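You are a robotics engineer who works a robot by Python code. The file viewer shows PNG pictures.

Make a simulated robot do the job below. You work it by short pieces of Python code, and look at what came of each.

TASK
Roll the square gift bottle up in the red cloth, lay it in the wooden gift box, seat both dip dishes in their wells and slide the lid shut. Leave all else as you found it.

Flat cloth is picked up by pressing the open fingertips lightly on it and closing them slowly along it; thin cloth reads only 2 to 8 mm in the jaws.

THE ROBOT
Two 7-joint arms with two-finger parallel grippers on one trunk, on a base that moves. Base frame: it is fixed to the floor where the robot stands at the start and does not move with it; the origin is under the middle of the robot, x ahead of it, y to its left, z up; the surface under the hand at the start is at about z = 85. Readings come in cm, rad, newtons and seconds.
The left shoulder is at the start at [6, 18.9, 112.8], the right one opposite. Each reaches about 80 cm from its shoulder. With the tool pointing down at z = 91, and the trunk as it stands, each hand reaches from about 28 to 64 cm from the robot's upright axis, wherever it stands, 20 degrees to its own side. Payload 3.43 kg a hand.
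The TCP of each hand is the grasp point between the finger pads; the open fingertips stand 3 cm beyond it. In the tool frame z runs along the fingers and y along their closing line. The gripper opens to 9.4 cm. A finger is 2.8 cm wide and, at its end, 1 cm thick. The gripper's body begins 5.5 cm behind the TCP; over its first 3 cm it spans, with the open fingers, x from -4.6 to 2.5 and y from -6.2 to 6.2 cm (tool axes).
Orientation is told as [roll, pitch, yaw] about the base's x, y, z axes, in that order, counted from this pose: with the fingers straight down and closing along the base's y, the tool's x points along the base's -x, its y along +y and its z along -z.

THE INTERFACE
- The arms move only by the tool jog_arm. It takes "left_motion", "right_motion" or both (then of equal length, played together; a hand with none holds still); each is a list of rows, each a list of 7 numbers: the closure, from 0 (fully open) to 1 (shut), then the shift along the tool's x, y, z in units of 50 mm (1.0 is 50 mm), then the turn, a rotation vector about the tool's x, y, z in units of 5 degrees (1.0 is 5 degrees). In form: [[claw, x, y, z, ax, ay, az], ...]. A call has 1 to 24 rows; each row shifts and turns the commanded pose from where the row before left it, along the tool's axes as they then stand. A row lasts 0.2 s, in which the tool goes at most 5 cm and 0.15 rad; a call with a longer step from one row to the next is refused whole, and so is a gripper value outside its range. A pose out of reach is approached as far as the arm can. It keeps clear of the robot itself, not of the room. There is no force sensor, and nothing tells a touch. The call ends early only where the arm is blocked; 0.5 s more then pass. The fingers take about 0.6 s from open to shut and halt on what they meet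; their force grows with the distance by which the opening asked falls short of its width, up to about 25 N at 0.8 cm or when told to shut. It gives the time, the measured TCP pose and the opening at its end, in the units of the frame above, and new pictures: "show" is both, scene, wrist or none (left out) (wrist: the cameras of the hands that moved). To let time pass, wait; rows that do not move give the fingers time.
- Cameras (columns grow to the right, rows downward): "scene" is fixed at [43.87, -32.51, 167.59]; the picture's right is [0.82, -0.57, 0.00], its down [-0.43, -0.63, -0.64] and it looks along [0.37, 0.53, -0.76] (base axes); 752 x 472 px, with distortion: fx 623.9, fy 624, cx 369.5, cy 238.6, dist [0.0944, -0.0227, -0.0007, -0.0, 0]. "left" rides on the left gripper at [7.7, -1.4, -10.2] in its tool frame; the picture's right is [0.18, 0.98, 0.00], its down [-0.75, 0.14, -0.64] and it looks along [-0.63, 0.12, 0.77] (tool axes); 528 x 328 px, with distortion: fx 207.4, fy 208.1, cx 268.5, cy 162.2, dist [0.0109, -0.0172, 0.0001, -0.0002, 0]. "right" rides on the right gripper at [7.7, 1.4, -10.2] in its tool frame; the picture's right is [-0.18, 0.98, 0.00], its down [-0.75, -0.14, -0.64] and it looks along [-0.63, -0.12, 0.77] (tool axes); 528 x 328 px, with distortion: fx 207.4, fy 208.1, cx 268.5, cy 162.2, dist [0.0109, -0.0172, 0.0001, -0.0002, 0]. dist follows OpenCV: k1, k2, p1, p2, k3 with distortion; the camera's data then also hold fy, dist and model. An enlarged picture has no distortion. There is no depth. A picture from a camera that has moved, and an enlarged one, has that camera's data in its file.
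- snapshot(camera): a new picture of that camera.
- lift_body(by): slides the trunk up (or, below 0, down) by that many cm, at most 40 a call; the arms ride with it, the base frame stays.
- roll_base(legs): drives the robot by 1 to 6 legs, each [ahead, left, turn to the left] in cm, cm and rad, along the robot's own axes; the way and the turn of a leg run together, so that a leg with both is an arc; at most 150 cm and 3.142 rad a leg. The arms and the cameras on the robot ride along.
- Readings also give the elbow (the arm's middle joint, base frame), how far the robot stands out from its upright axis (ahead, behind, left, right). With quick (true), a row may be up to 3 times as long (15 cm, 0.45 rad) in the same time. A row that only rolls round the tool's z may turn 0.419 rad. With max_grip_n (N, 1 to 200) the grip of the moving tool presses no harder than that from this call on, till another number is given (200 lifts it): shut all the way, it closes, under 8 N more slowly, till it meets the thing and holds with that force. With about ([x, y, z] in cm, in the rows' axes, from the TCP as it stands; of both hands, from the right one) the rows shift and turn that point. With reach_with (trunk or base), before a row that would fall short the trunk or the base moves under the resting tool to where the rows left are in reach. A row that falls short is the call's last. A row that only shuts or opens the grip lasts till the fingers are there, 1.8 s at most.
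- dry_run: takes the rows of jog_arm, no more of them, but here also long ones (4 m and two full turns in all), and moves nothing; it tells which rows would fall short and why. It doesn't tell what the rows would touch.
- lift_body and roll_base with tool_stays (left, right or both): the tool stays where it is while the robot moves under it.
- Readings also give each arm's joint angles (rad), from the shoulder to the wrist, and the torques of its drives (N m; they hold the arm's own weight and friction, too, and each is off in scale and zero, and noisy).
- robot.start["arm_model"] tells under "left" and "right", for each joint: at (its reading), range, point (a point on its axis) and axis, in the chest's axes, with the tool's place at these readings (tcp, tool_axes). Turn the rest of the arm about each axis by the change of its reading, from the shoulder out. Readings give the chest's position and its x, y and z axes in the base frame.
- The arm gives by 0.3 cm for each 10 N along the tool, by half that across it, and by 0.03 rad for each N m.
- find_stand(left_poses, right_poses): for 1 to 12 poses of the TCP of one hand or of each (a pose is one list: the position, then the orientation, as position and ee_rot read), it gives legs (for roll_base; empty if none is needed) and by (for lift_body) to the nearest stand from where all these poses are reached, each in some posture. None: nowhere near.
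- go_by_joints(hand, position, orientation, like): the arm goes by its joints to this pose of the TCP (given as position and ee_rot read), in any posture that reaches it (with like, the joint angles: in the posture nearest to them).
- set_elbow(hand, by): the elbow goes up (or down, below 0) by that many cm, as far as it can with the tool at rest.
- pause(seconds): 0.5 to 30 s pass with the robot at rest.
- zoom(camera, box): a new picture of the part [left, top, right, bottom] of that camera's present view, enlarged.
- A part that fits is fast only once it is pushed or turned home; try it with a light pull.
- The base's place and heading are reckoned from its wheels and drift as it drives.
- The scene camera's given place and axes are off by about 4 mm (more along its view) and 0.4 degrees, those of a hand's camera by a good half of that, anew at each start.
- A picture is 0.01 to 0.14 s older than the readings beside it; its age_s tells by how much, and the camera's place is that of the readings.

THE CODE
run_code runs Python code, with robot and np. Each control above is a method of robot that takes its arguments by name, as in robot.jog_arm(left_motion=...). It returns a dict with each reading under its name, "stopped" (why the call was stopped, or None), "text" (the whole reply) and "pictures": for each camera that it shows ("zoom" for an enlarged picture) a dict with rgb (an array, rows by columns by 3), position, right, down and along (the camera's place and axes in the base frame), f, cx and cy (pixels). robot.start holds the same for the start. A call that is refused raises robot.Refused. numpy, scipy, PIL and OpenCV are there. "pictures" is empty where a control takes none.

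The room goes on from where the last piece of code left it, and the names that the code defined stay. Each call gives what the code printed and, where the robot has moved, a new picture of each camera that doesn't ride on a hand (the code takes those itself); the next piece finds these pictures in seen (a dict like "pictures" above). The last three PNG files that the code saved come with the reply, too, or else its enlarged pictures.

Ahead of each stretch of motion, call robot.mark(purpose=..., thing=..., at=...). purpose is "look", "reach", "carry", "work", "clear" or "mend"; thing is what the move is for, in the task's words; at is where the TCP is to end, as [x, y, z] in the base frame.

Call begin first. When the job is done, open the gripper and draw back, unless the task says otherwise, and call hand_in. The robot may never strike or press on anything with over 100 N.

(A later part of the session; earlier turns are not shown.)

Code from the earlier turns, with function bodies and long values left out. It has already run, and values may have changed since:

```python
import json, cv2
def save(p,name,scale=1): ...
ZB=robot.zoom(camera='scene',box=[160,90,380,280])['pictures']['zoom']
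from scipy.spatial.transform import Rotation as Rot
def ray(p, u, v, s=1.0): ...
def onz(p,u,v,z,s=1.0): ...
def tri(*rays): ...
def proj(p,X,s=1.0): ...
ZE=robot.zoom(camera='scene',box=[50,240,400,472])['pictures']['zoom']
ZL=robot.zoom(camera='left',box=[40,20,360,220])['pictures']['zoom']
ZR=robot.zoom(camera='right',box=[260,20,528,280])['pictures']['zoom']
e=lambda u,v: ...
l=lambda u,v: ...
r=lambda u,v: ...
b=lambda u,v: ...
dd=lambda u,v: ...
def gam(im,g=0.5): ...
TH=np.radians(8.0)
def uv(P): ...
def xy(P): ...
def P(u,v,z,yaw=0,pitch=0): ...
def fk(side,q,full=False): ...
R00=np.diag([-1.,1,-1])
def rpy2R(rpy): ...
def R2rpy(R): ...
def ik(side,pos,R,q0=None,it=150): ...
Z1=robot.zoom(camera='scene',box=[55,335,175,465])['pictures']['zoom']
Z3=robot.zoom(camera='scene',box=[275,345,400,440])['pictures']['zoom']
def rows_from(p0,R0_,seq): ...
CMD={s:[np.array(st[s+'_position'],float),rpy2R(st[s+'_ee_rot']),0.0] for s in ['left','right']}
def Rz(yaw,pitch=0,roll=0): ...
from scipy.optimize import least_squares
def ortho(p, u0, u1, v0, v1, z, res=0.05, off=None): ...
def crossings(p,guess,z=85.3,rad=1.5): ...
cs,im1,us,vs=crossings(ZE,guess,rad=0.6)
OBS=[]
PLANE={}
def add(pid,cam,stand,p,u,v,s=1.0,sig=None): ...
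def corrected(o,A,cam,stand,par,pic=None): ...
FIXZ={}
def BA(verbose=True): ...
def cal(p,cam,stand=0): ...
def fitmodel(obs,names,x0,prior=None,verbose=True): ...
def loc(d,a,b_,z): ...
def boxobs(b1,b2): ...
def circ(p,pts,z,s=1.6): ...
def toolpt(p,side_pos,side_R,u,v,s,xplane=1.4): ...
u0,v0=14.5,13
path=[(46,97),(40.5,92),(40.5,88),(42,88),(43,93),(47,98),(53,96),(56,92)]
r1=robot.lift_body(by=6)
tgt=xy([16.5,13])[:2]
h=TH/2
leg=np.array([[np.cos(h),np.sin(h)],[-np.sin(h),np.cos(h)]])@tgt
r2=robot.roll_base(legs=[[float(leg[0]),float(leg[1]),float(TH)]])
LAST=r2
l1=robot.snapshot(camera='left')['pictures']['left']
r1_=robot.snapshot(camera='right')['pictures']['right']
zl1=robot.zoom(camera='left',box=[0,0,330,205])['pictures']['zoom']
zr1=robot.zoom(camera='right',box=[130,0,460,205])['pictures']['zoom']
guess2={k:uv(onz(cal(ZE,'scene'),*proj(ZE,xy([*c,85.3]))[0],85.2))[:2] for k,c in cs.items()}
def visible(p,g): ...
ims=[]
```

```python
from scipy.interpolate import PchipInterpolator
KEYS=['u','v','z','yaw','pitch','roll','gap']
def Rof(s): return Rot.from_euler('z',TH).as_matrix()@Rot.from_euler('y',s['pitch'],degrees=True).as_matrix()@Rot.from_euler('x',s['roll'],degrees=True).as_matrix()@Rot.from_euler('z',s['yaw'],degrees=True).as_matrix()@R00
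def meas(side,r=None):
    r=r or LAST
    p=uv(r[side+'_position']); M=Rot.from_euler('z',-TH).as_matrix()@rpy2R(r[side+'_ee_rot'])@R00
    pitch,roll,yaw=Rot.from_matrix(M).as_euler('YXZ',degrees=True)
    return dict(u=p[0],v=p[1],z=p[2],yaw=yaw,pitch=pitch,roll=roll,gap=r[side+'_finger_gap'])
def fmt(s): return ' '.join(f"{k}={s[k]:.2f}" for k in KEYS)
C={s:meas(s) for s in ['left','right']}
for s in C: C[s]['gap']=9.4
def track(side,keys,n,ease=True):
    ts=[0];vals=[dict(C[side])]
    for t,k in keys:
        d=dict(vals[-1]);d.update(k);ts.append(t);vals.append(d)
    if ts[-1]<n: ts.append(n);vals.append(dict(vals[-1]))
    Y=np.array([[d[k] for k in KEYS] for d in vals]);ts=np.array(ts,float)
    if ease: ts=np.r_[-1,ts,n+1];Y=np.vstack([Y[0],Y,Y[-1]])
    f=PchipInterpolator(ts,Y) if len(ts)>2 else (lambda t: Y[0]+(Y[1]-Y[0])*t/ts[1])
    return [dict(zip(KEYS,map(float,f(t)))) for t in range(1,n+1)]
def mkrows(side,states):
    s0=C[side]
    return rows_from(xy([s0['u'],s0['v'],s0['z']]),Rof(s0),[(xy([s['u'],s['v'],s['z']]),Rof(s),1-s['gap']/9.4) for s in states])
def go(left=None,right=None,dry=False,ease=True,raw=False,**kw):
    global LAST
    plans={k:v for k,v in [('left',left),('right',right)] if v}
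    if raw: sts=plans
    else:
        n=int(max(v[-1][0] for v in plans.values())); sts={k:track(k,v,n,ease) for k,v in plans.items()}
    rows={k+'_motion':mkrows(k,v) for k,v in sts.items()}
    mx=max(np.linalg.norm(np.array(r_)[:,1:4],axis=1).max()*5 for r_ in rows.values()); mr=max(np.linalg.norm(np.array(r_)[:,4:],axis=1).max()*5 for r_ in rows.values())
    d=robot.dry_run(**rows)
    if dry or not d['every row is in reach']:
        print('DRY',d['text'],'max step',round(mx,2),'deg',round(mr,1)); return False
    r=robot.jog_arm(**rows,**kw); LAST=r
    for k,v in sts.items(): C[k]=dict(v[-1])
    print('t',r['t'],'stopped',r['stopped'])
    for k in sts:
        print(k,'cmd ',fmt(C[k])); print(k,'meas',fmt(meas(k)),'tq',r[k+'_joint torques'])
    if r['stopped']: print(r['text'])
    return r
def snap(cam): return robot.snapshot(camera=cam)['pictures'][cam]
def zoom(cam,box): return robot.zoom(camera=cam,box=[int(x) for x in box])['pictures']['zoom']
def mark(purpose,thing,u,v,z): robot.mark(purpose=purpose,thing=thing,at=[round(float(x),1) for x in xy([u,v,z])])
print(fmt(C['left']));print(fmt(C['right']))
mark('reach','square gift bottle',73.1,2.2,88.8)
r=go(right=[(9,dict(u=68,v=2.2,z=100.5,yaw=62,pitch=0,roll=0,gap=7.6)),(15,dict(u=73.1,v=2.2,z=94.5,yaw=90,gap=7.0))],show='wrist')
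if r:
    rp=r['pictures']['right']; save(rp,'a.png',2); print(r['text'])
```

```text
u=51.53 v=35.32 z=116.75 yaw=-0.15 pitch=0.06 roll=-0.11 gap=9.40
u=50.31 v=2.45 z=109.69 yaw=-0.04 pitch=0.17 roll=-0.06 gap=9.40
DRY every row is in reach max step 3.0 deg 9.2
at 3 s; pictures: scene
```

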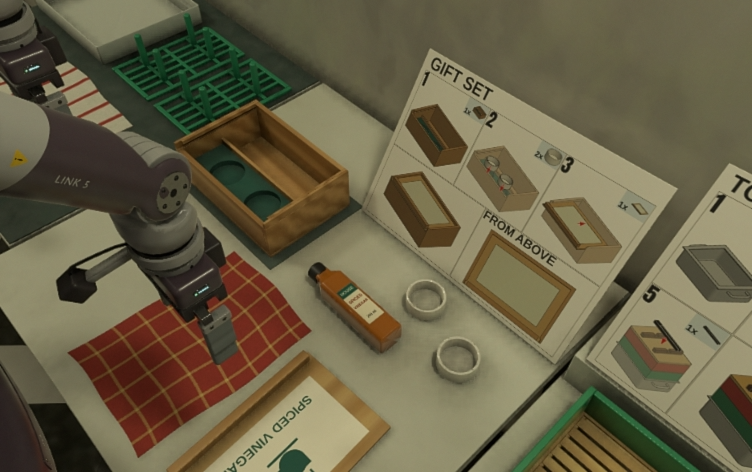

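```python
def go(left=None,right=None,dry=False,ease=True,raw=False,**kw):
    global LAST
    plans={k:v for k,v in [('left',left),('right',right)] if v}
    if raw: sts=plans
    else:
        n=int(max(v[-1][0] for v in plans.values())); sts={k:track(k,v,n,ease) for k,v in plans.items()}
    rows={k+'_motion':mkrows(k,v) for k,v in sts.items()}
    mx=max(np.linalg.norm(np.array(r_)[:,1:4],axis=1).max()*5 for r_ in rows.values()); mr=max(np.linalg.norm(np.array(r_)[:,4:],axis=1).max()*5 for r_ in rows.values())
    d=robot.dry_run(**rows)
    if dry or d['text'].strip()!='every row is in reach' or mx>4.95 or mr>8.55:
        print('DRY',d['text'],'max step',round(mx,2),'deg',round(mr,1)); return False
    r=robot.jog_arm(**rows,**kw); LAST=r
    for k,v in sts.items(): C[k]=dict(v[-1])
    print('t',r['t'],'stopped',r['stopped'])
    for k in sts:
        print(k,'cmd ',fmt(C[k])); print(k,'meas',fmt(meas(k)),'tq',r[k+'_joint torques'])
    if r['stopped']: print(r['text'])
    return r
r=go(right=[(9,dict(u=67,v=2.2,z=101,yaw=55,pitch=0,roll=0,gap=7.6)),(16,dict(u=73.1,v=2.2,z=94.5,yaw=90,gap=7.0))],show='wrist')
if r:
    rp=r['pictures']['right']; save(rp,'a.png',2); print(r['text'])
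```

```text
t 7.8 stopped None
right cmd  u=73.10 v=2.20 z=94.50 yaw=90.00 pitch=0.00 roll=0.00 gap=7.00
right meas u=72.61 v=1.99 z=94.67 yaw=89.80 pitch=0.23 roll=0.00 gap=7.09 tq [-0.31, -11.53, -13.04, -3.28, 0.03, 0.01, 0.04]
t: 7.8
left_position: [46.08, 41.96, 116.78]
left_ee_rot: [0.0, -0.001, 0.137]
left_finger_gap: 9.39
left_joint angles: [0.124, -0.045, 0.168, 2.059, 0.0, 0.962, -0.124]
left_joint torques: [-0.06, -6.17, -6.6, -5.38, 0.0, 0.02, 0.03]
left_elbow: [22.59, 35.83, 150.15]
right_position: [71.63, 12.08, 94.67]
right_ee_rot: [0.004, 0.0, 1.707]
right_finger_gap: 7.09
right_joint angles: [-0.164, 0.948, 0.19, 1.201, 0.002, 0.805, -1.407]
right_joint torques: [-0.31, -11.53, -13.04, -3.28, 0.03, 0.01, 0.04]
right_elbow: [50.62, 5.63, 131.6]
right joints allow a turn about the tool's z of: [4.363, -1.571]
trunk travel left (down, up): [-76.0, 23.0]
robot x, y, heading: [14.69, 14.9, 0.138]
stands out: [61.1, 25.1, 28.7, 26.4]
chest position: [14.91, 15.05, 118.82]
chest axes: [[0.9906, 0.1368, -0.0016], [-0.1368, 0.9906, -0.0003], [0.0016, 0.0005, 1.0]]
at 8 s; pictures: scene, a.png
```

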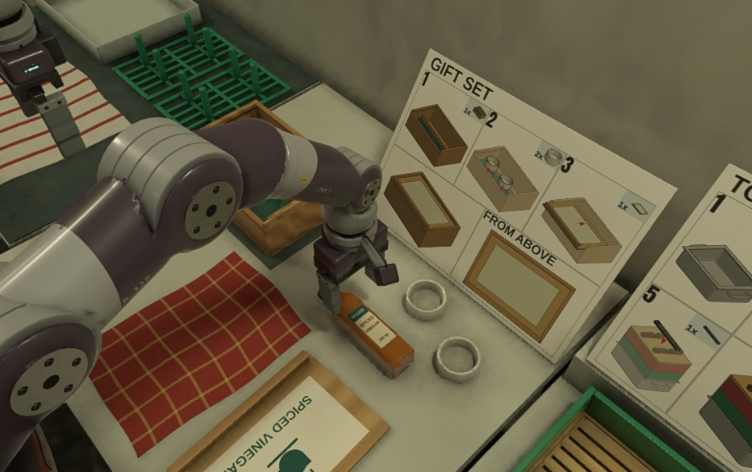

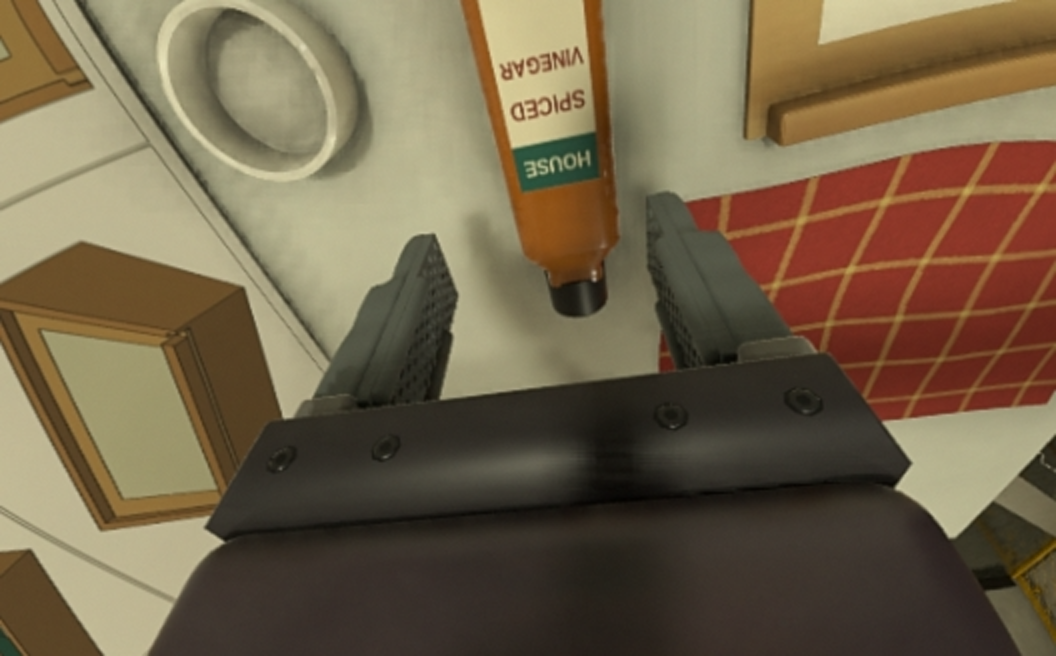

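```python
zs=zoom('scene',[300,270,490,390]); save(zs,'a.png',1.6)
zw=zoom('right',[60,0,420,180]); save(zw,'b.png',2)
save(zoom('left',[0,40,200,165]),'c.png',2)
```

```text
at 8 s; pictures: a.png, b.png, c.png
```

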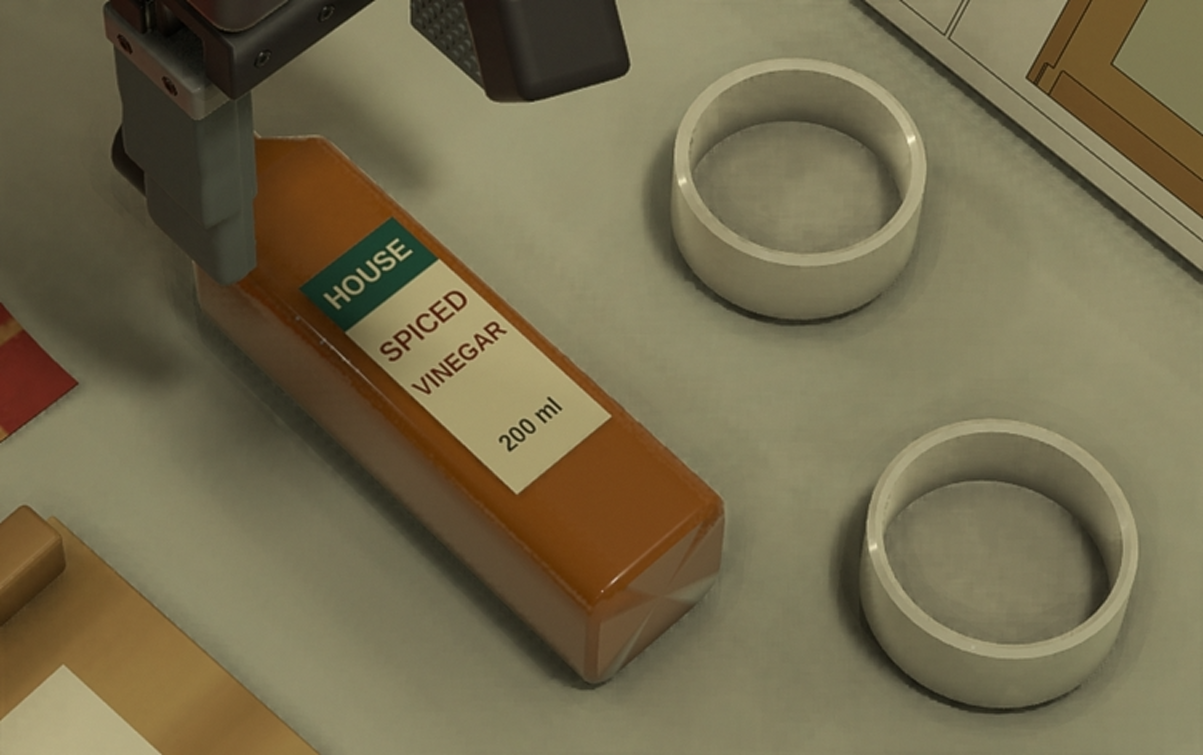

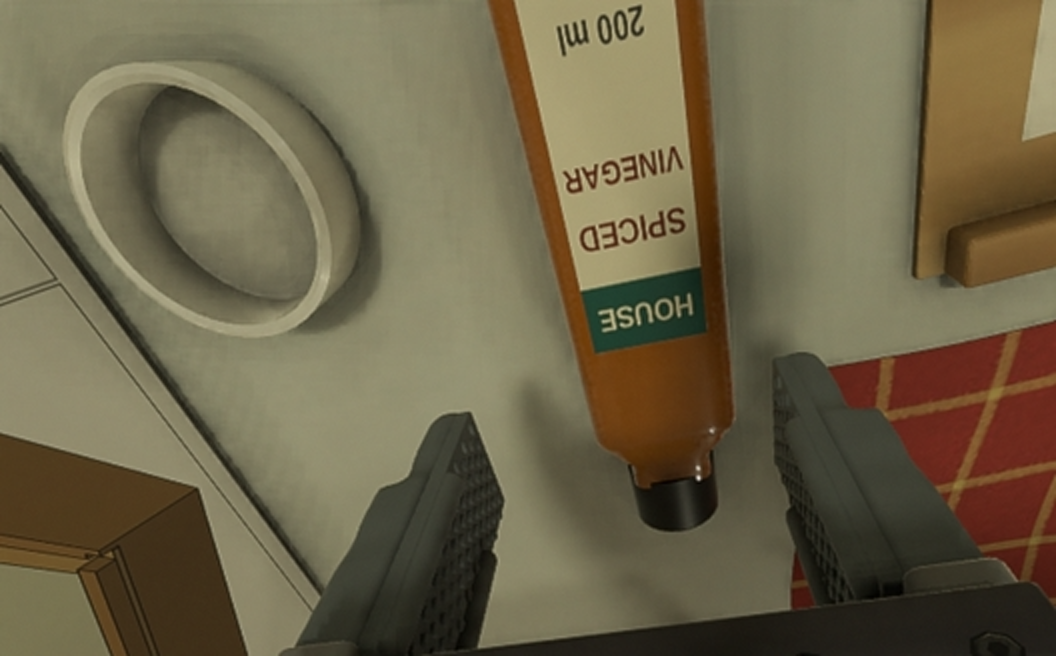

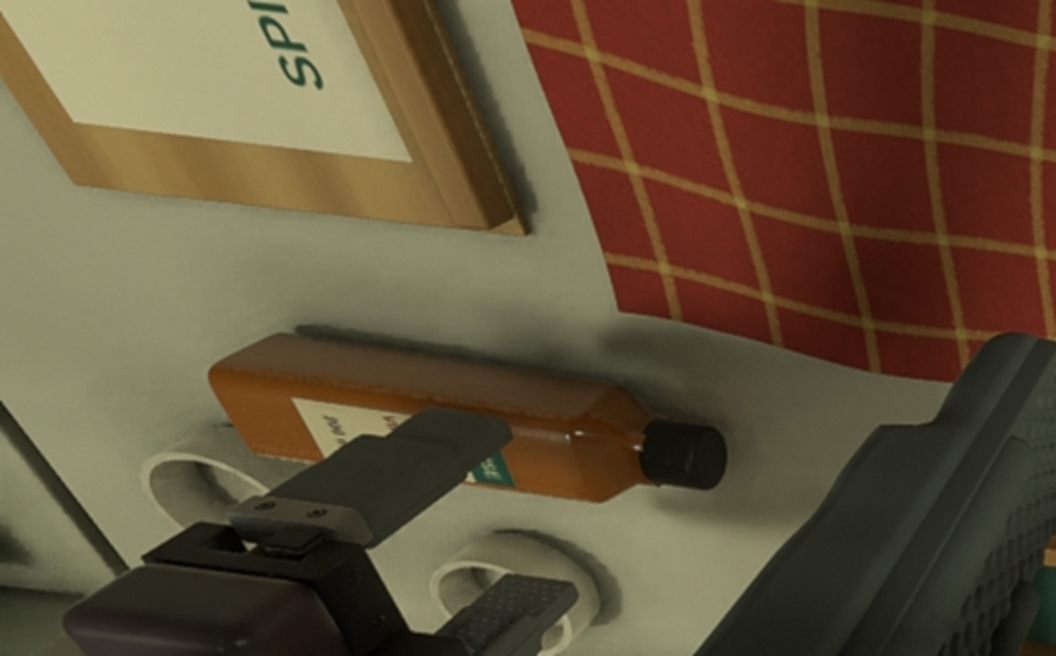

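```python
add('blabTL','scene',0,zs,299,287,1.6); add('blabTL','right',1,zw,707,331,2)
add('blabTR','scene',0,zs,393,216,1.6); add('blabTR','right',1,zw,595,353,2)
add('blabML','scene',0,zs,344,332,1.6); add('blabML','right',1,zw,701,266,2)
add('blabMR','scene',0,zs,440,259,1.6); add('blabMR','right',1,zw,581,291,2)
add('lidlabFL','scene',0,Z3,376,245,1.6); add('lidlabFL','right',1,zw,1022,141,2); add('lidlabFL','right',1,zr1,416,393,2); add('lidlabFL','left',1,zl1,289,242,2)
add('labNR','right',1,zr1,22,55,2)
add('lidlabFR','scene',0,Z3,857,685,1.6); add('lidlabFR','left',1,zl1,84,217,2)
add(('g',6,0),'right',1,zw,885,410,2); add(('g',5,0),'right',1,zw,1002,384,2); add(('g',6,2),'right',1,zw,871,592,2) if False else None
add('matNL','scene',0,ZB,216,345,1.6); add('matNL','left',1,zl1,990,451,2); PLANE['matNL']=0.15
PAR=BA()
for k,v in PAR['X'].items():
    if isinstance(k,str) or k in [('g',0,0),('g',0,4),('g',6,0),('g',6,4)]: print(k,uv(v).round(2))
zsc=cal(zs,'scene'); hz=PAR['X']['blabTL'][2]
print([uv(onz(zsc,*q,hz,1.6))[:2].round(2) for q in [(299,287),(393,216),(612,418),(517,493)]])
print('base',uv(onz(zsc,595,686,PAR['T'],1.6)).round(2),uv(onz(zsc,724,503,hz-0.15,1.6)).round(2))
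print('cap end',uv(onz(cal(zw,'right',1),680,531,PAR['T']+2.05+1.1,2)).round(2))
```

```text
T 84.65 +- 0.23 rms 0.5
scene [ 1.490e-02  2.202e-01 -5.218e-01  5.900e-03 -2.000e-04 -1.000e-03]
left [ 0.1328 -0.0949 -0.2718 -0.0019 -0.0038 -0.0003]
right [-0.1764  0.0662  0.1162  0.0016  0.0041 -0.0006]
stand 1 [0.1557 0.151  0.0006]
('g', 0, 0) [40.36  7.41 84.86]
('g', 0, 4) [40.77 23.34 84.85]
('g', 6, 0) [63.99  6.93 84.84]
('g', 6, 4) [64.36 22.92 84.85]
blabML [70.49 -0.56 88.76]
blabMR [73.64 -0.47 88.49]
blabTL [70.5   1.09 88.82]
blabTR [73.65  1.26 88.45]
boxBNR [70.18 20.18 85.23]
boxTFR [88.06 20.6  93.29]
labNR [ 41.99 -14.51  85.4 ]
lidNL [38.53  0.33 85.09]
lidNR [ 39.54 -16.23  85.24]
lidlabFL [61.21 -1.13 85.25]
lidlabFR [ 61.94 -13.19  85.39]
matNL [68.45 48.22 84.8 ]
matNR [68.66 18.4  84.81]
[array([70.5 ,  1.06]), array([73.49,  1.05]), array([73.46, -6.51]), array([70.5 , -6.45])]
base [70.04 -9.66 84.65] [73.85 -9.77 88.67]
cap end [72.09  8.71 87.8 ]
at 8 s; pictures: none, as the robot has not moved
```

```python
def rebase(side,f=0.6,keys=('u','v','z','yaw','pitch','roll')):
    m=meas(side)
    for k in keys: C[side][k]+=f*(m[k]-C[side][k])
rebase('right',0.7)
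mark('reach','square gift bottle',71.9,-2.2,88.7)
r=go(right=[(4,dict(u=71.9,v=-1.9,z=92.3,yaw=90,pitch=0,roll=0)),(8,dict(v=-2.2,z=88.7,gap=6.6)),(9,dict(gap=5.4)),(12,dict(gap=2.5)),(13,{})],show='wrist')
if r: save(r['pictures']['right'],'a.png',2)
```

```text
t 11.4 stopped None
right cmd  u=71.90 v=-2.20 z=88.70 yaw=90.00 pitch=0.00 roll=0.00 gap=2.50
right meas u=71.89 v=-2.13 z=88.66 yaw=90.03 pitch=-0.17 roll=-0.06 gap=4.81 tq [0.15, -11.48, -12.82, -2.94, 0.29, 0.02, -0.05]
at 11 s; pictures: scene, a.png
```

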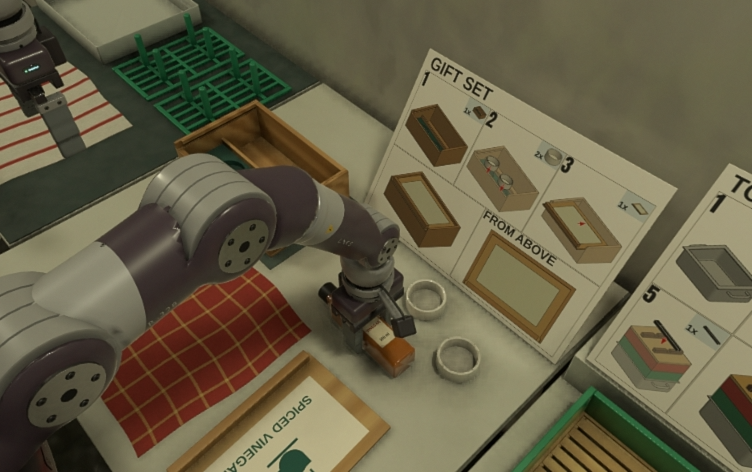

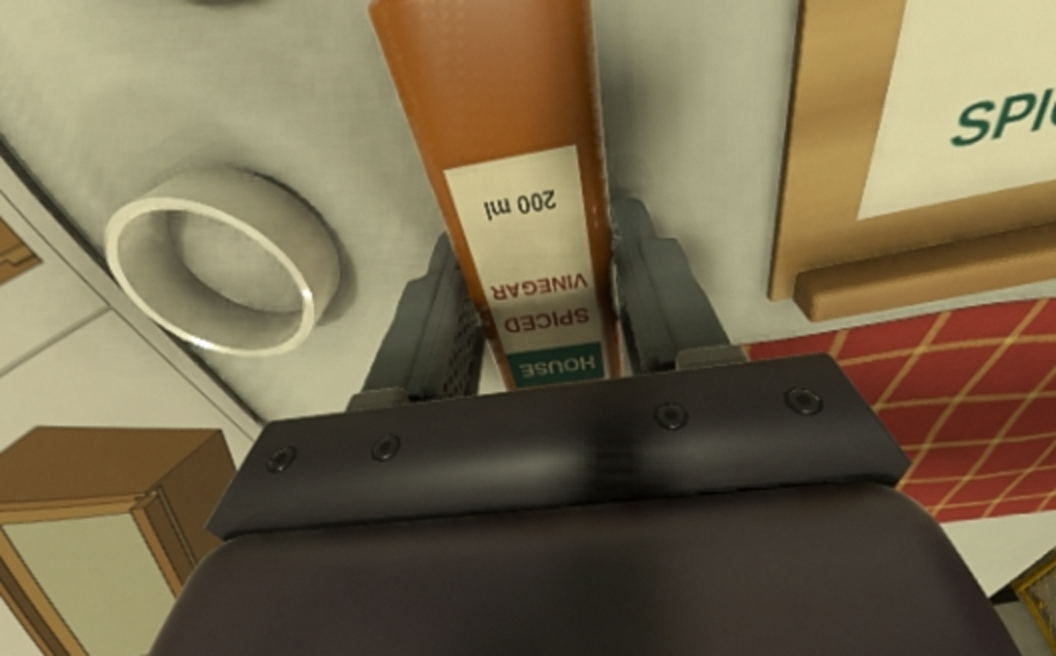

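```python
s_=robot.snapshot(camera='right'); print({k:v for k,v in s_.items() if k!='pictures'})
save(s_['pictures']['right'],'a.png',2)
save(zoom('left',[0,40,200,165]),'c.png',2)
```

```text
{'stopped': None, 'text': 'taken', 'taken': ''}
at 11 s; pictures: a.png, c.png
```

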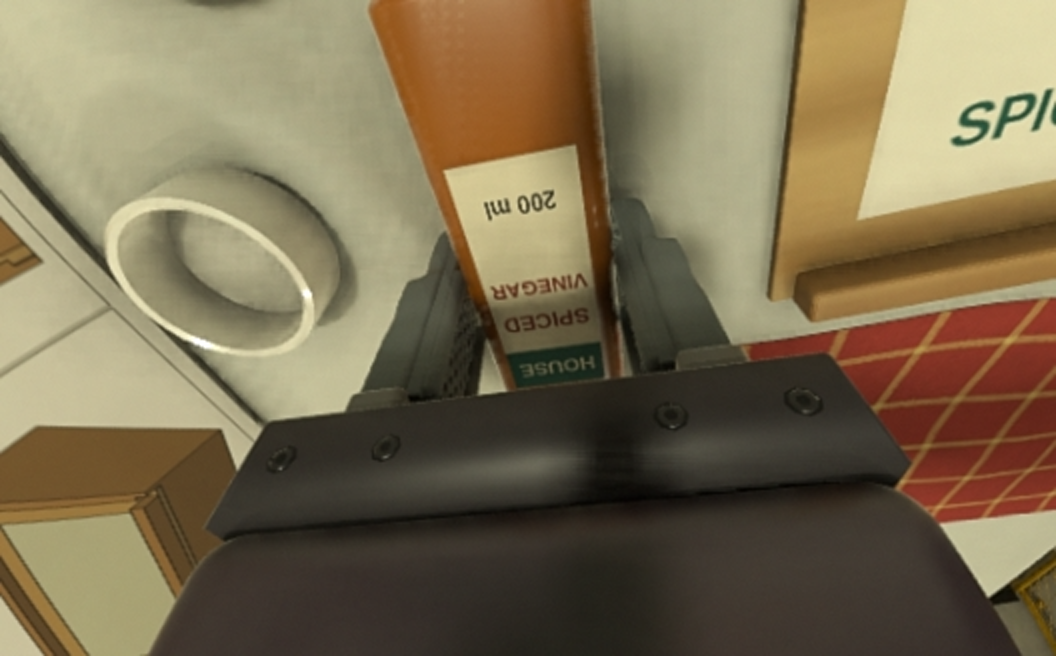

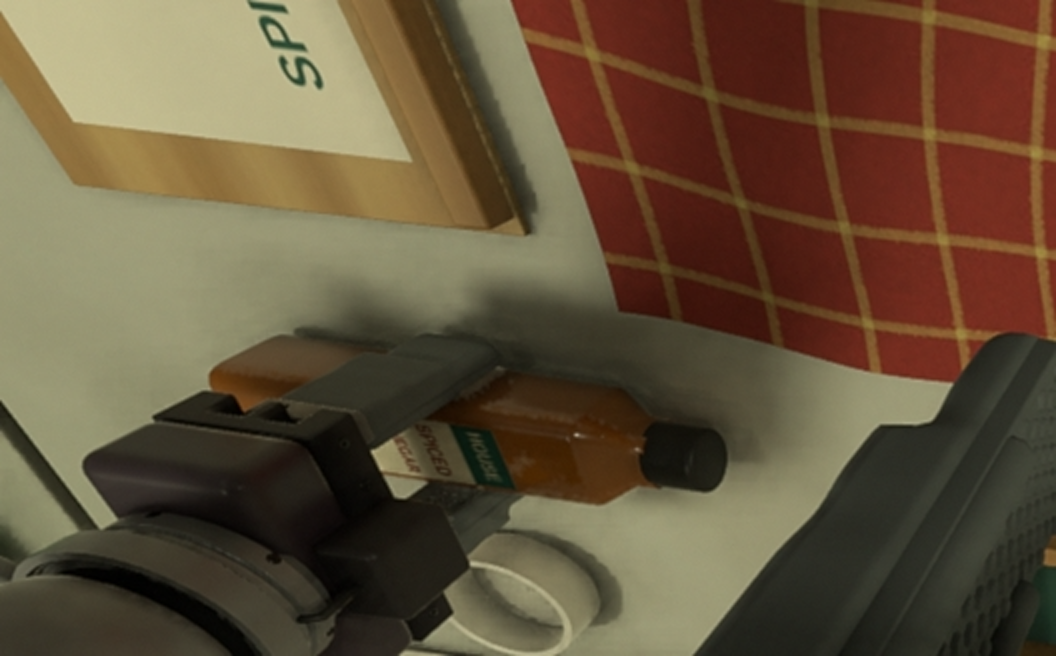

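```python
zw2=zoom('right',[180,60,360,200]); save(gam(zw2['rgb'],0.7),'a.png',2)
zs2=zoom('scene',[300,275,430,385]); save(gam(zs2['rgb'],0.7),'b.png',1.6)
p=cal(s_['pictures']['right'],'right',1)
for z in [88.8,89.2,89.6]:
    print(z,[uv(onz(p,*q,z,2))[:2].round(2) for q in [(444,169),(577,145),(426,165),(603,140),(505,355),(599,340)]])
print(LAST['text'])
```

```text
88.8 [array([73.81, -6.47]), array([70.57, -6.42]), array([74.2 , -6.64]), array([69.96, -6.42]), array([73.82, -0.12]), array([70.63, -0.23])]
89.2 [array([73.69, -6.59]), array([70.58, -6.55]), array([74.07, -6.75]), array([70.  , -6.55]), array([73.71, -0.5 ]), array([70.64, -0.6 ])]
89.6 [array([73.57, -6.71]), array([70.59, -6.67]), array([73.94, -6.87]), array([70.04, -6.67]), array([73.59, -0.87]), array([70.65, -0.97])]
t: 11.4
left_position: [46.1, 41.95, 116.78]
left_ee_rot: [0.0, -0.001, 0.137]
left_finger_gap: 9.39
left_joint angles: [0.124, -0.045, 0.168, 2.059, 0.0, 0.962, -0.124]
left_joint torques: [-0.1, -6.24, -6.69, -5.29, 0.0, 0.01, 0.01]
left_elbow: [22.59, 35.83, 150.15]
right_position: [71.49, 7.9, 88.66]
right_ee_rot: [-0.003, 0.001, 1.711]
right_finger_gap: 4.81
right_joint angles: [-0.082, 1.023, 0.251, 1.201, -0.003, 0.663, -1.487]
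right_joint torques: [0.15, -11.48, -12.82, -2.94, 0.29, 0.02, -0.05]
right_elbow: [52.45, 3.37, 128.32]
right joints allow a turn about the tool's z of: [4.363, -1.396]
trunk travel left (down, up): [-76.0, 23.0]
robot x, y, heading: [14.7, 14.9, 0.138]
stands out: [60.1, 25.1, 28.6, 25.9]
chest position: [14.94, 15.05, 118.82]
chest axes: [[0.9906, 0.1367, -0.0018], [-0.1367, 0.9906, -0.0002], [0.0018, 0.0005, 1.0]]
at 11 s; pictures: a.png, b.png
```

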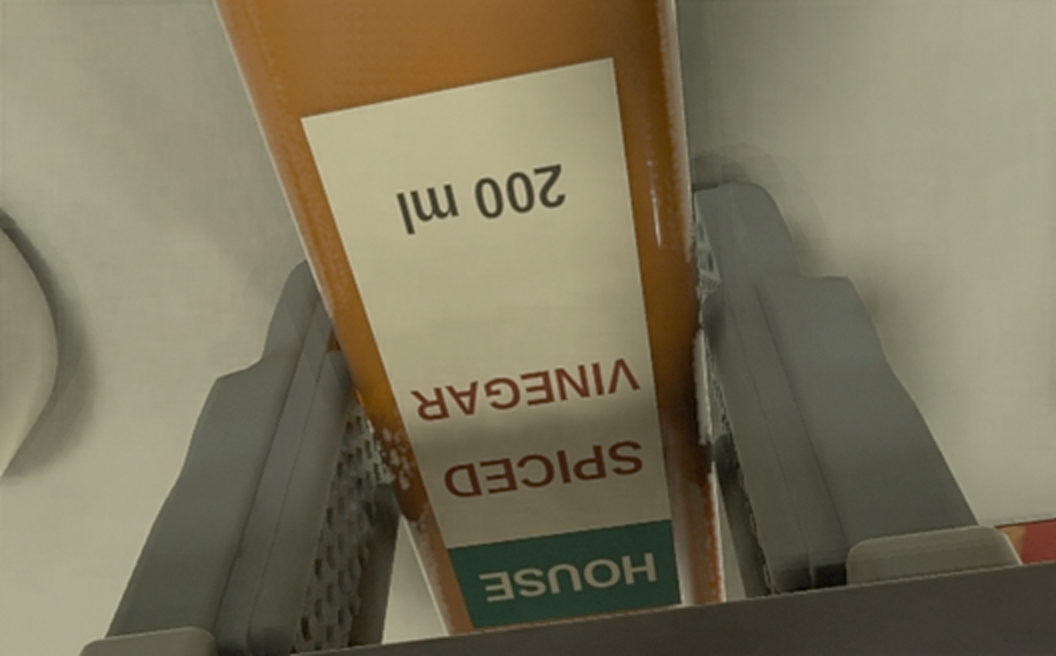

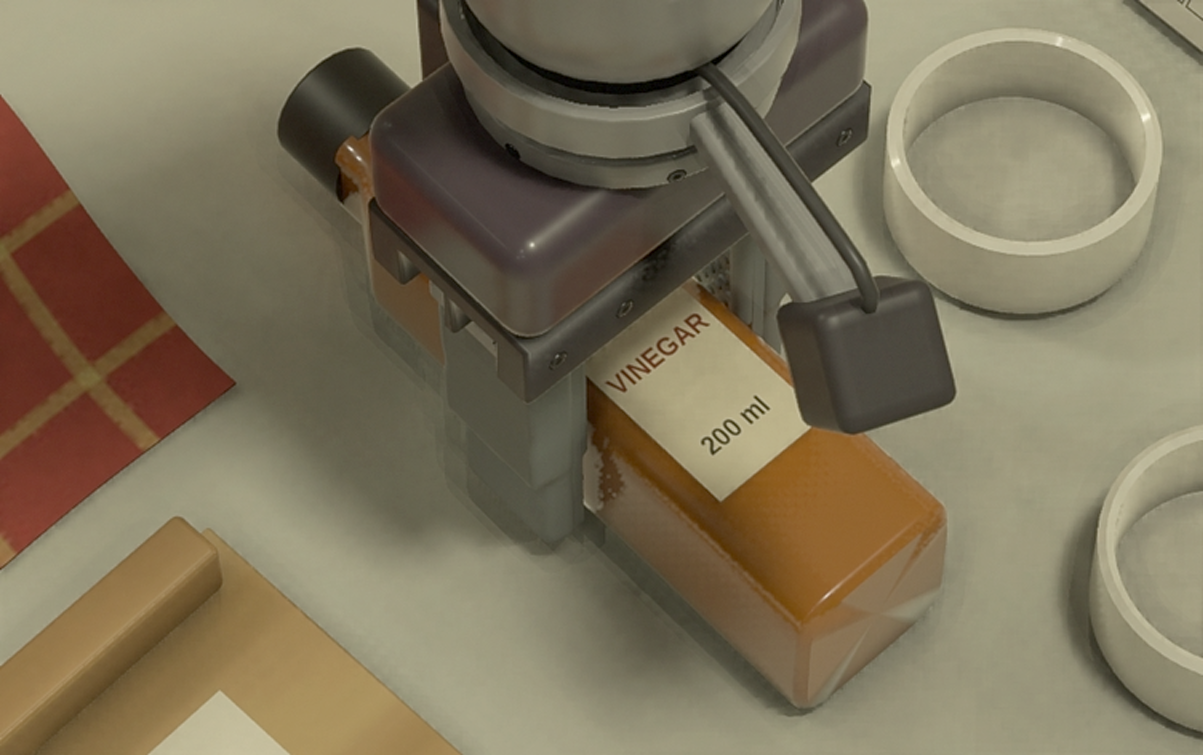

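```python
mark('carry','square gift bottle',53.0,13.7,88.9)
r=go(right=[(3,dict(u=71.3,v=-1.8,z=92.0)),(7,dict(u=63,v=5,z=94.0)),(12,dict(u=53.6,v=13.2,z=92.0)),(15,dict(u=53,v=13.7,z=89.8)),(18,dict(z=88.95))],show='wrist')
if r:
    save(r['pictures']['right'],'a.png',2); save(zoom('left',[0,0,260,165]),'b.png',2)
```

```text
t 15.5 stopped None
right cmd  u=53.00 v=13.70 z=88.95 yaw=90.00 pitch=0.00 roll=0.00 gap=2.50
right meas u=52.96 v=13.84 z=88.84 yaw=90.03 pitch=-0.06 roll=-0.17 gap=4.81 tq [-0.09, -10.43, -11.74, -1.71, 0.05, 0.0, -0.04]
at 15 s; pictures: scene, a.png, b.png
```

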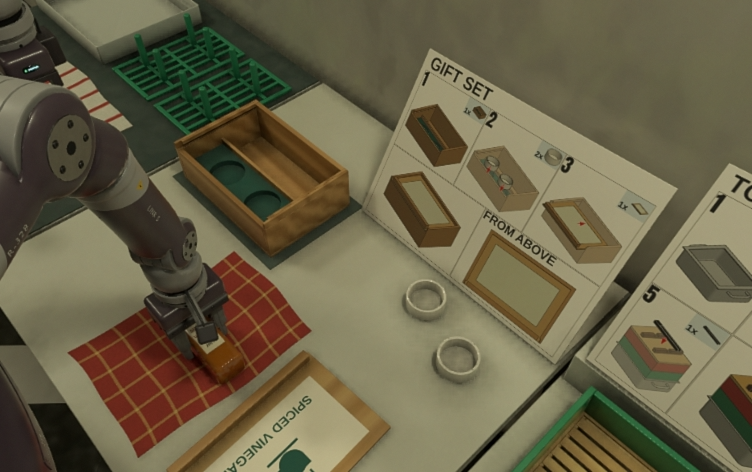

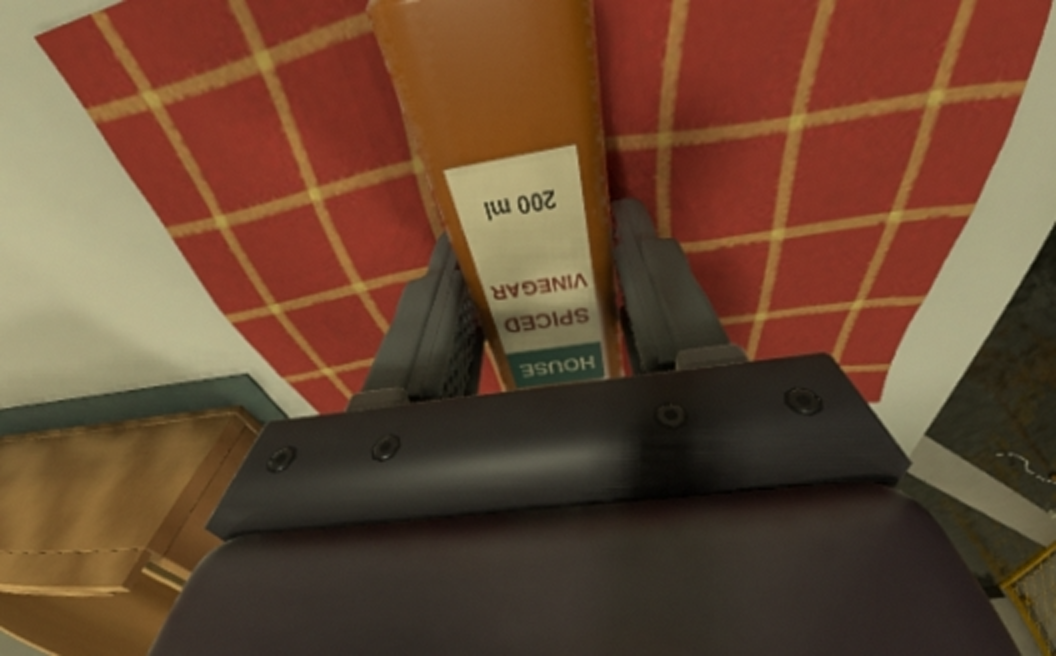

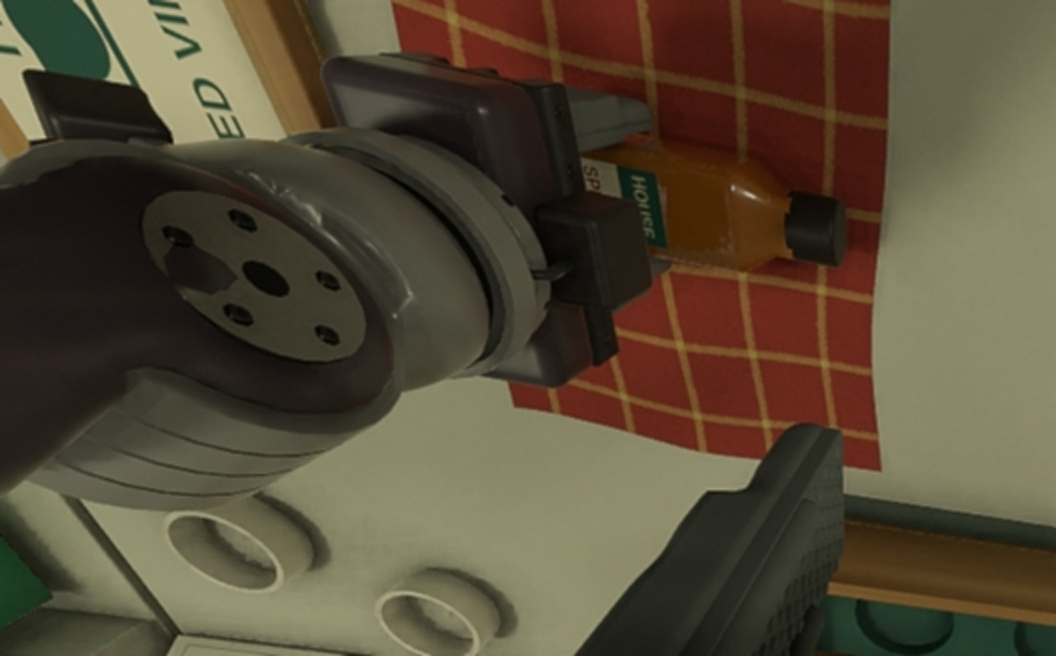

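```python
rp=r['pictures']['right']
zl2=zoom('left',[0,0,260,165])
zs3=zoom('scene',[130,300,290,420]); save(zs3,'a.png',1.6)
for k,q in {(6,0):(152,100),(5,0):(264,59),(2,2):(663,141),(0,2):(878,303)}.items(): pass
c,im,us,vs=crossings(cal(rp,'right',1),visible(rp,guess2),z=85.0,rad=1.0)
im=im.copy()
for k,(u,v) in c.items(): cv2.circle(im,(int((vs[0]-v)/0.05),int((us[0]-u)/0.05)),3,(0,0,255),-1)
save(im,'b.png')
print({k:np.round(v,2).tolist() for k,v in c.items()})
print({k:np.round(uv(PAR['X'][('g',)+k]),2).tolist() for k in c if ('g',)+k in PAR['X']})
print('cap end',uv(onz(cal(zl2,'left',1),845,230,87.5,2)).round(2),'cloth edge',uv(onz(cal(zl2,'left',1),882,215,85.1,2)).round(2))
```

```text
{(0, 1): [40.75, 11.25], (0, 2): [40.7, 15.25], (0, 3): [40.9, 19.25], (1, 1): [44.85, 11.2], (1, 2): [44.8, 15.2], (1, 3): [44.85, 19.15], (2, 1): [48.95, 11.0], (4, 0): [55.5, 7.35], (5, 0): [60.35, 6.6], (5, 1): [60.95, 10.55], (6, 0): [64.4, 6.75], (6, 1): [64.9, 10.85], (6, 2): [65.3, 14.85]}
{(0, 2): [40.57, 15.39, 84.87], (4, 0): [56.04, 6.46, 84.85], (5, 0): [59.98, 6.71, 84.86], (6, 0): [63.99, 6.93, 84.84], (6, 2): [64.91, 15.0, 84.85]}
cap end [52.76 24.33 87.5 ] cloth edge [52.29 25.57 85.1 ]
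at 15 s; pictures: a.png, b.png
```

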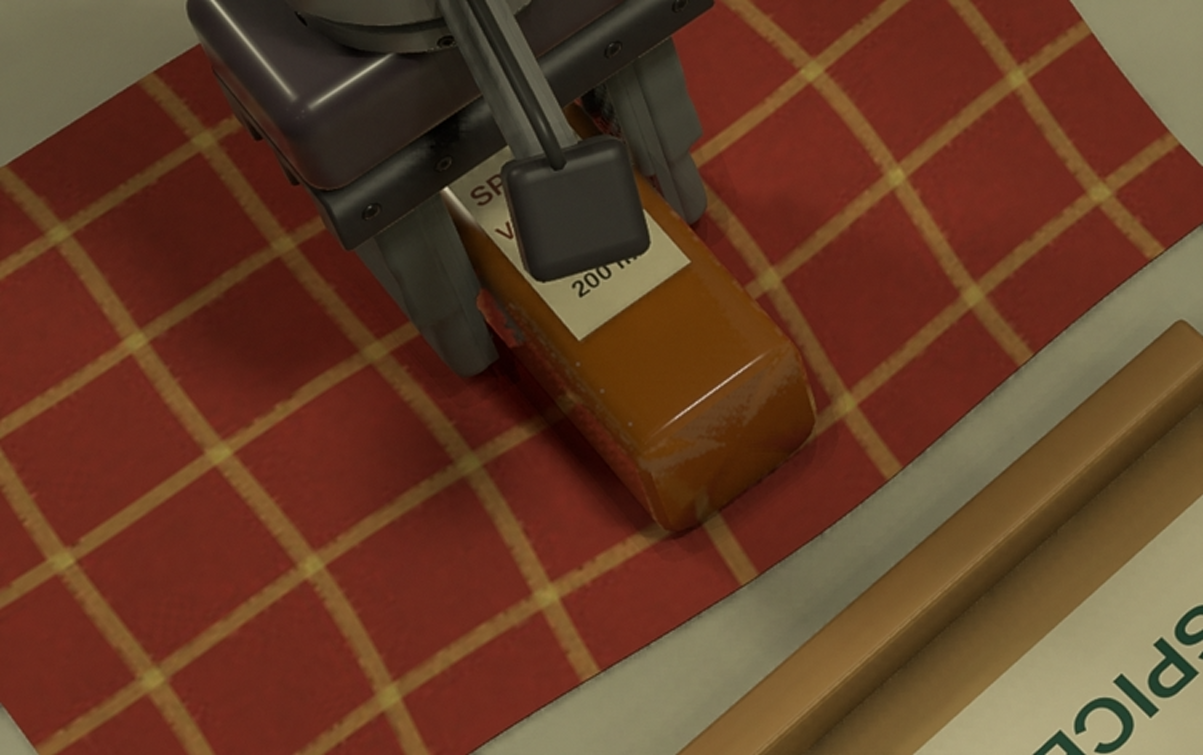

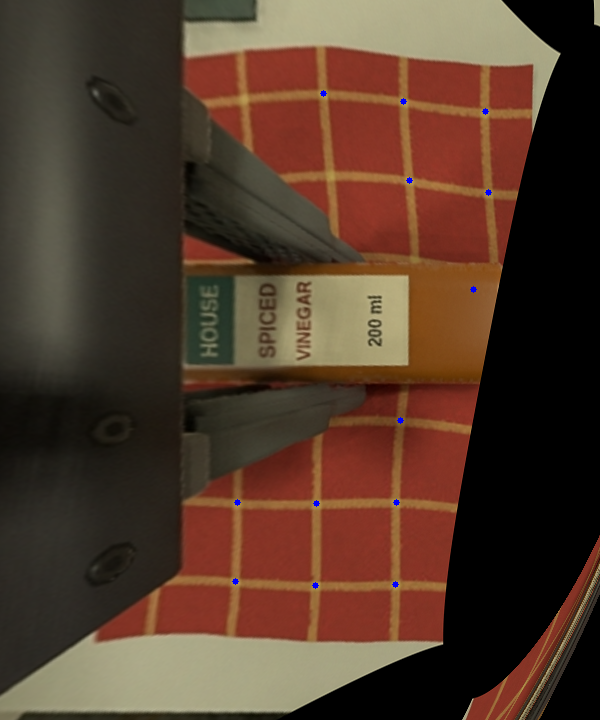

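```python
for k,(u,v) in c.items():
    if ('g',)+k in PAR['X'] and k!=(4,0): add(('g',)+k,'right',1,rp,*proj(cal(rp,'right',1),xy([u,v,85.0]))[0])
import inspect
r=go(right=[(2,dict(u=53.8,v=13.6,z=89.0)),(4,dict(z=88.72)),(5,{}),(8,dict(gap=6.8))])
C['left']=meas('left'); C['left']['gap']=9.4
mark('reach','red cloth',40.6,7.6,89.5)
L=[(4,dict(u=49.5,v=34,z=113,yaw=-12,pitch=0,roll=0)),(14,dict(u=42,v=25,z=96,yaw=-78,gap=4.6)),(19,dict(u=40.6,v=23.3,z=89.6,yaw=-90,gap=4.0))]
R_=[(2,dict(z=90.3)),(5,dict(u=53.3,v=13.2,z=94.3)),(13,dict(u=42,v=8,z=94,gap=4.4)),(19,dict(u=40.6,v=7.6,z=89.6,gap=4.0))]
if r: r=go(left=L,right=R_,show='wrist')
if r:
    save(r['pictures']['left'],'a.png',2); save(r['pictures']['right'],'b.png',2)
```

```text
t 17.7 stopped None
right cmd  u=53.80 v=13.60 z=88.72 yaw=90.00 pitch=0.00 roll=0.00 gap=6.80
right meas u=53.88 v=13.62 z=88.70 yaw=89.86 pitch=-0.40 roll=0.11 gap=6.78 tq [0.18, -8.87, -10.72, -1.81, 0.04, 0.0, -0.02]
t 22.7 stopped None
left cmd  u=40.60 v=23.30 z=89.60 yaw=-90.00 pitch=0.00 roll=0.00 gap=4.00
left meas u=40.42 v=23.11 z=89.68 yaw=-89.93 pitch=0.34 roll=-0.06 gap=4.06 tq [-0.2, -8.05, -5.44, 0.01, 0.03, -0.03, 0.03]
right cmd  u=40.60 v=7.60 z=89.60 yaw=90.00 pitch=0.00 roll=0.00 gap=4.00
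right meas u=40.68 v=7.68 z=89.44 yaw=89.86 pitch=-0.23 roll=0.29 gap=4.01 tq [0.01, -6.22, -7.95, -0.48, 0.01, 0.0, 0.01]
at 23 s; pictures: scene, a.png, b.png
```

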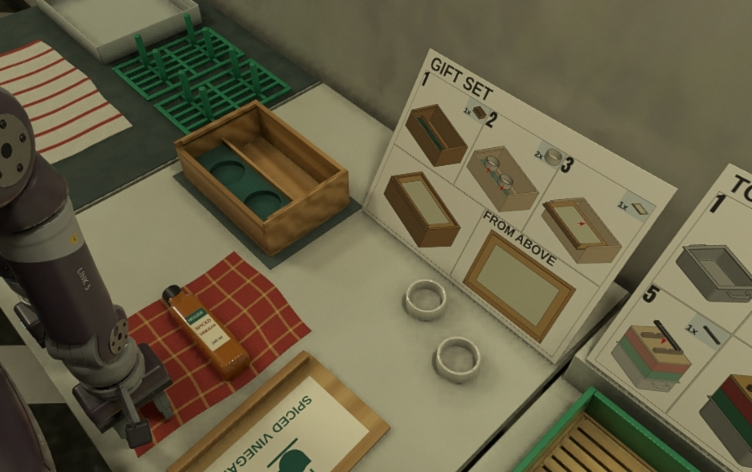

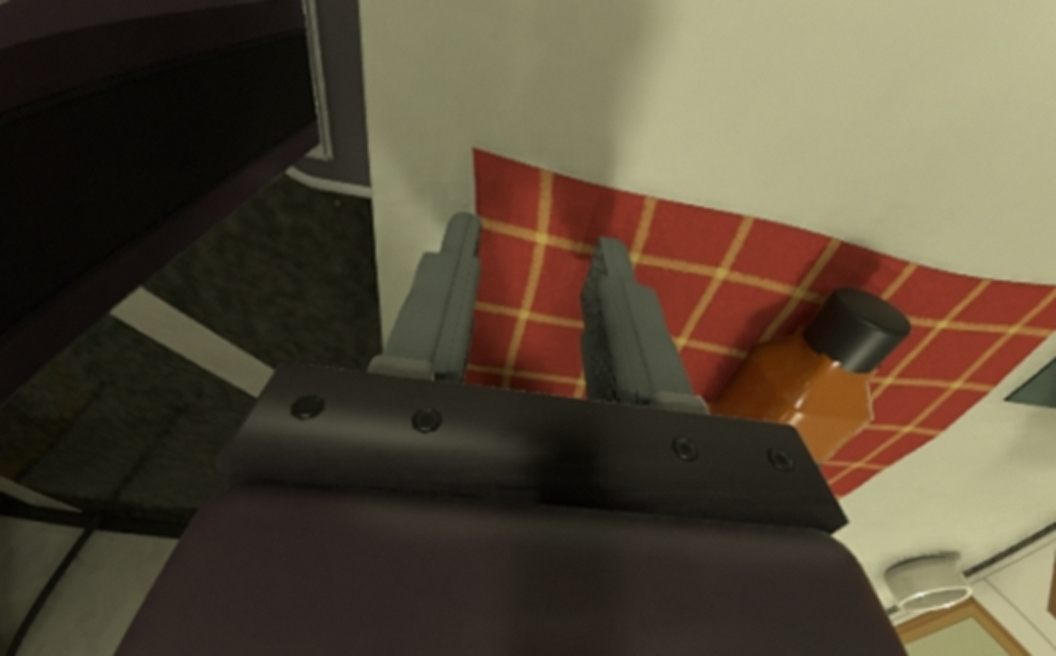

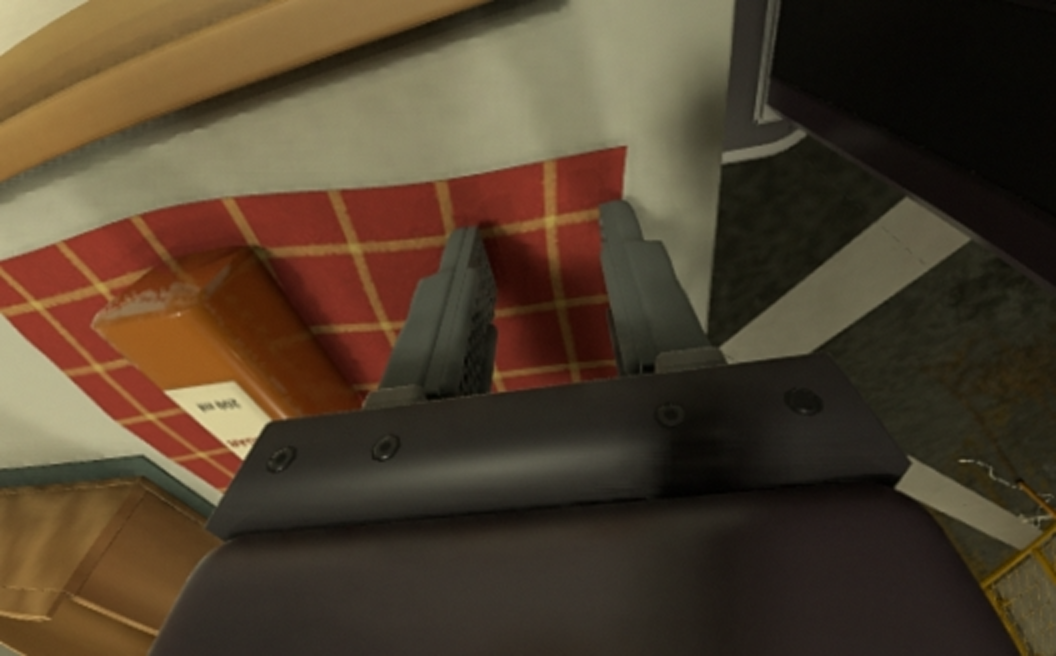

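```python
lp=r['pictures']['left']; rp2=r['pictures']['right']
for k,q in {(0,4):(541,239),(2,4):(722,272),(6,4):(1035,332)}.items():
    if k!=(6,4): add(('g',)+k,'left',1,lp,*q,2)
for k,q in {(0,0):(550,222),(2,0):(355,249)}.items(): add(('g',)+k,'right',1,rp2,*q,2)
add('cNL','left',1,lp,473,148,2); add('cNL','scene',0,Z1,326,102,1.6); add('cNL','left',0,ZL,930,141,2); PLANE['cNL']=0.2
add('cNR','right',1,rp2,627,146,2); add('cNR','scene',0,Z1,734,711,1.6); add('cNR','left',0,ZL,504,112,2); add('cNR','right',0,ZR,722,109,2); PLANE['cNR']=0.2
src=inspect.getsource(BA) if False else None
def BA(verbose=True):
    pids=sorted({o['pid'] for o in OBS},key=str); stands=sorted({o['stand'] for o in OBS if o['stand']>0}); keys=sorted({o['key'] for o in OBS if o['cam']!='scene'})
    X0=[]
    for pid in pids:
        rs=[(o['o'],(o['A'].T@np.r_[o['xy'],1])/np.linalg.norm(np.r_[o['xy'],1])) for o in OBS if o['pid']==pid]
        X0.append(tri(*rs)[0] if len({tuple(np.round(r_[0])) for r_ in rs})>1 else rs[0][0]+rs[0][1]*(85.3-rs[0][0][2])/rs[0][1][2])
    def unpack(x):
        par={'cam':{c:x[6*i:6*i+6] for i,c in enumerate(['scene','left','right'])},'T':x[18]}
        n=19; par['stand']={s:x[n+3*i:n+3*i+3] for i,s in enumerate(stands)}; n+=3*len(stands)
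        par['pic']={k:x[n+6*i:n+6*i+6] for i,k in enumerate(keys)}; n+=6*len(keys)
        par['X']={p:x[n+3*i:n+3*i+3] for i,p in enumerate(pids)}
        return par
    def res(x):
        par=unpack(x);r_=[];cache={}
        for o in OBS:
            if o['key'] not in cache: cache[o['key']]=corrected(o['o'],o['A'],o['cam'],o['stand'],par,par['pic'].get(o['key']))
            o2,A2=cache[o['key']]
            c=A2@(par['X'][o['pid']]-o2); r_+=list((c[:2]/c[2]-o['xy'])/o['sig'])
        r_+=list(par['cam']['scene']/[.3,.3,.6,.005,.005,.005])
        for c in ['left','right']: r_+=list(par['cam'][c]/[.17,.17,.3,.003,.003,.003])
        for k in keys: r_+=list(par['pic'][k]/[.09,.09,.07,.002,.002,.002])
        for s in stands: r_+=list(par['stand'][s]/[1,1,.02])
        for p,h in PLANE.items():
            if p in par['X']: r_.append((par['X'][p][2]-par['T']-h)/0.05)
        if 'T' in FIXZ: r_.append((par['T']-FIXZ['T'])/0.05)
        return np.array(r_)
    x0=np.r_[np.zeros(18),85.1,np.zeros(3*len(stands)+6*len(keys)),np.ravel(X0)]
    sol=least_squares(res,x0,loss='soft_l1',f_scale=2,x_scale='jac',max_nfev=30); par=unpack(sol.x)
    if verbose:
        cov=np.linalg.pinv(sol.jac.T@sol.jac)
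        print('T',round(par['T'],2),'+-',round(np.sqrt(cov[18,18]),2),'rms',np.sqrt(np.mean(sol.fun[:2*len(OBS)]**2)).round(2))
        for c,v in par['cam'].items(): print(c,v.round(4).tolist())
        for c,v in par['stand'].items(): print('stand',c,v.round(4))
        for i,o in enumerate(OBS):
            if np.abs(sol.fun[2*i:2*i+2]).max()>3: print('outlier',o['pid'],o['cam'],sol.fun[2*i:2*i+2].round(1))
    return par
PAR=BA()
for k in ['cNL','cNR',('g',0,0),('g',0,4),'blabTL','blabTR']: print(k,uv(PAR['X'][k]).round(2))
z_=PAR['T']+0.2
print('left edge',[uv(onz(cal(lp,'left',1),*q,z_,2)).round(2) for q in [(473,148),(476,210)]])
print('right edge',[uv(onz(cal(rp2,'right',1),*q,z_,2)).round(2) for q in [(627,146),(623,198)]])
ze=cal(ZE,'scene'); print([uv(onz(ze,*q,z_,1.6))[:2].round(2) for q in [(320,702),(300,658),(257,587),(209,521),(170,456),(128,396),(93,363)]])
```

```text
T 84.87 +- 0.18 rms 0.51
scene [-0.0921, 0.194, -0.2081, 0.0059, -0.0005, -0.0008]
left [-0.0047, -0.0611, -0.1742, -0.0002, -0.0041, -0.0001]
right [-0.0857, 0.1389, 0.2564, 0.0023, 0.0025, -0.0011]
stand 1 [ 0.0961  0.0536 -0.0005]
outlier ('g', 5, 0) right [-0.8  3.2]
cNL [37.83 26.17 85.07]
cNR [37.5   5.16 85.08]
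('g', 0, 0) [40.47  7.37 85.07]
('g', 0, 4) [40.84 23.18 85.08]
blabTL [70.41  1.07 89.06]
blabTR [73.51  1.2  88.76]
left edge [array([37.84, 26.16, 85.07]), array([38.15, 23.91, 85.07])]
right edge [array([37.49,  5.16, 85.07]), array([37.73,  6.95, 85.07])]
[array([37.55,  5.16]), array([37.87,  7.36]), array([38.07, 11.35]), array([38.02, 15.46]), array([38.23, 19.44]), array([38.23, 23.46]), array([37.84, 26.11])]
at 23 s; pictures: none, as the robot has not moved
```

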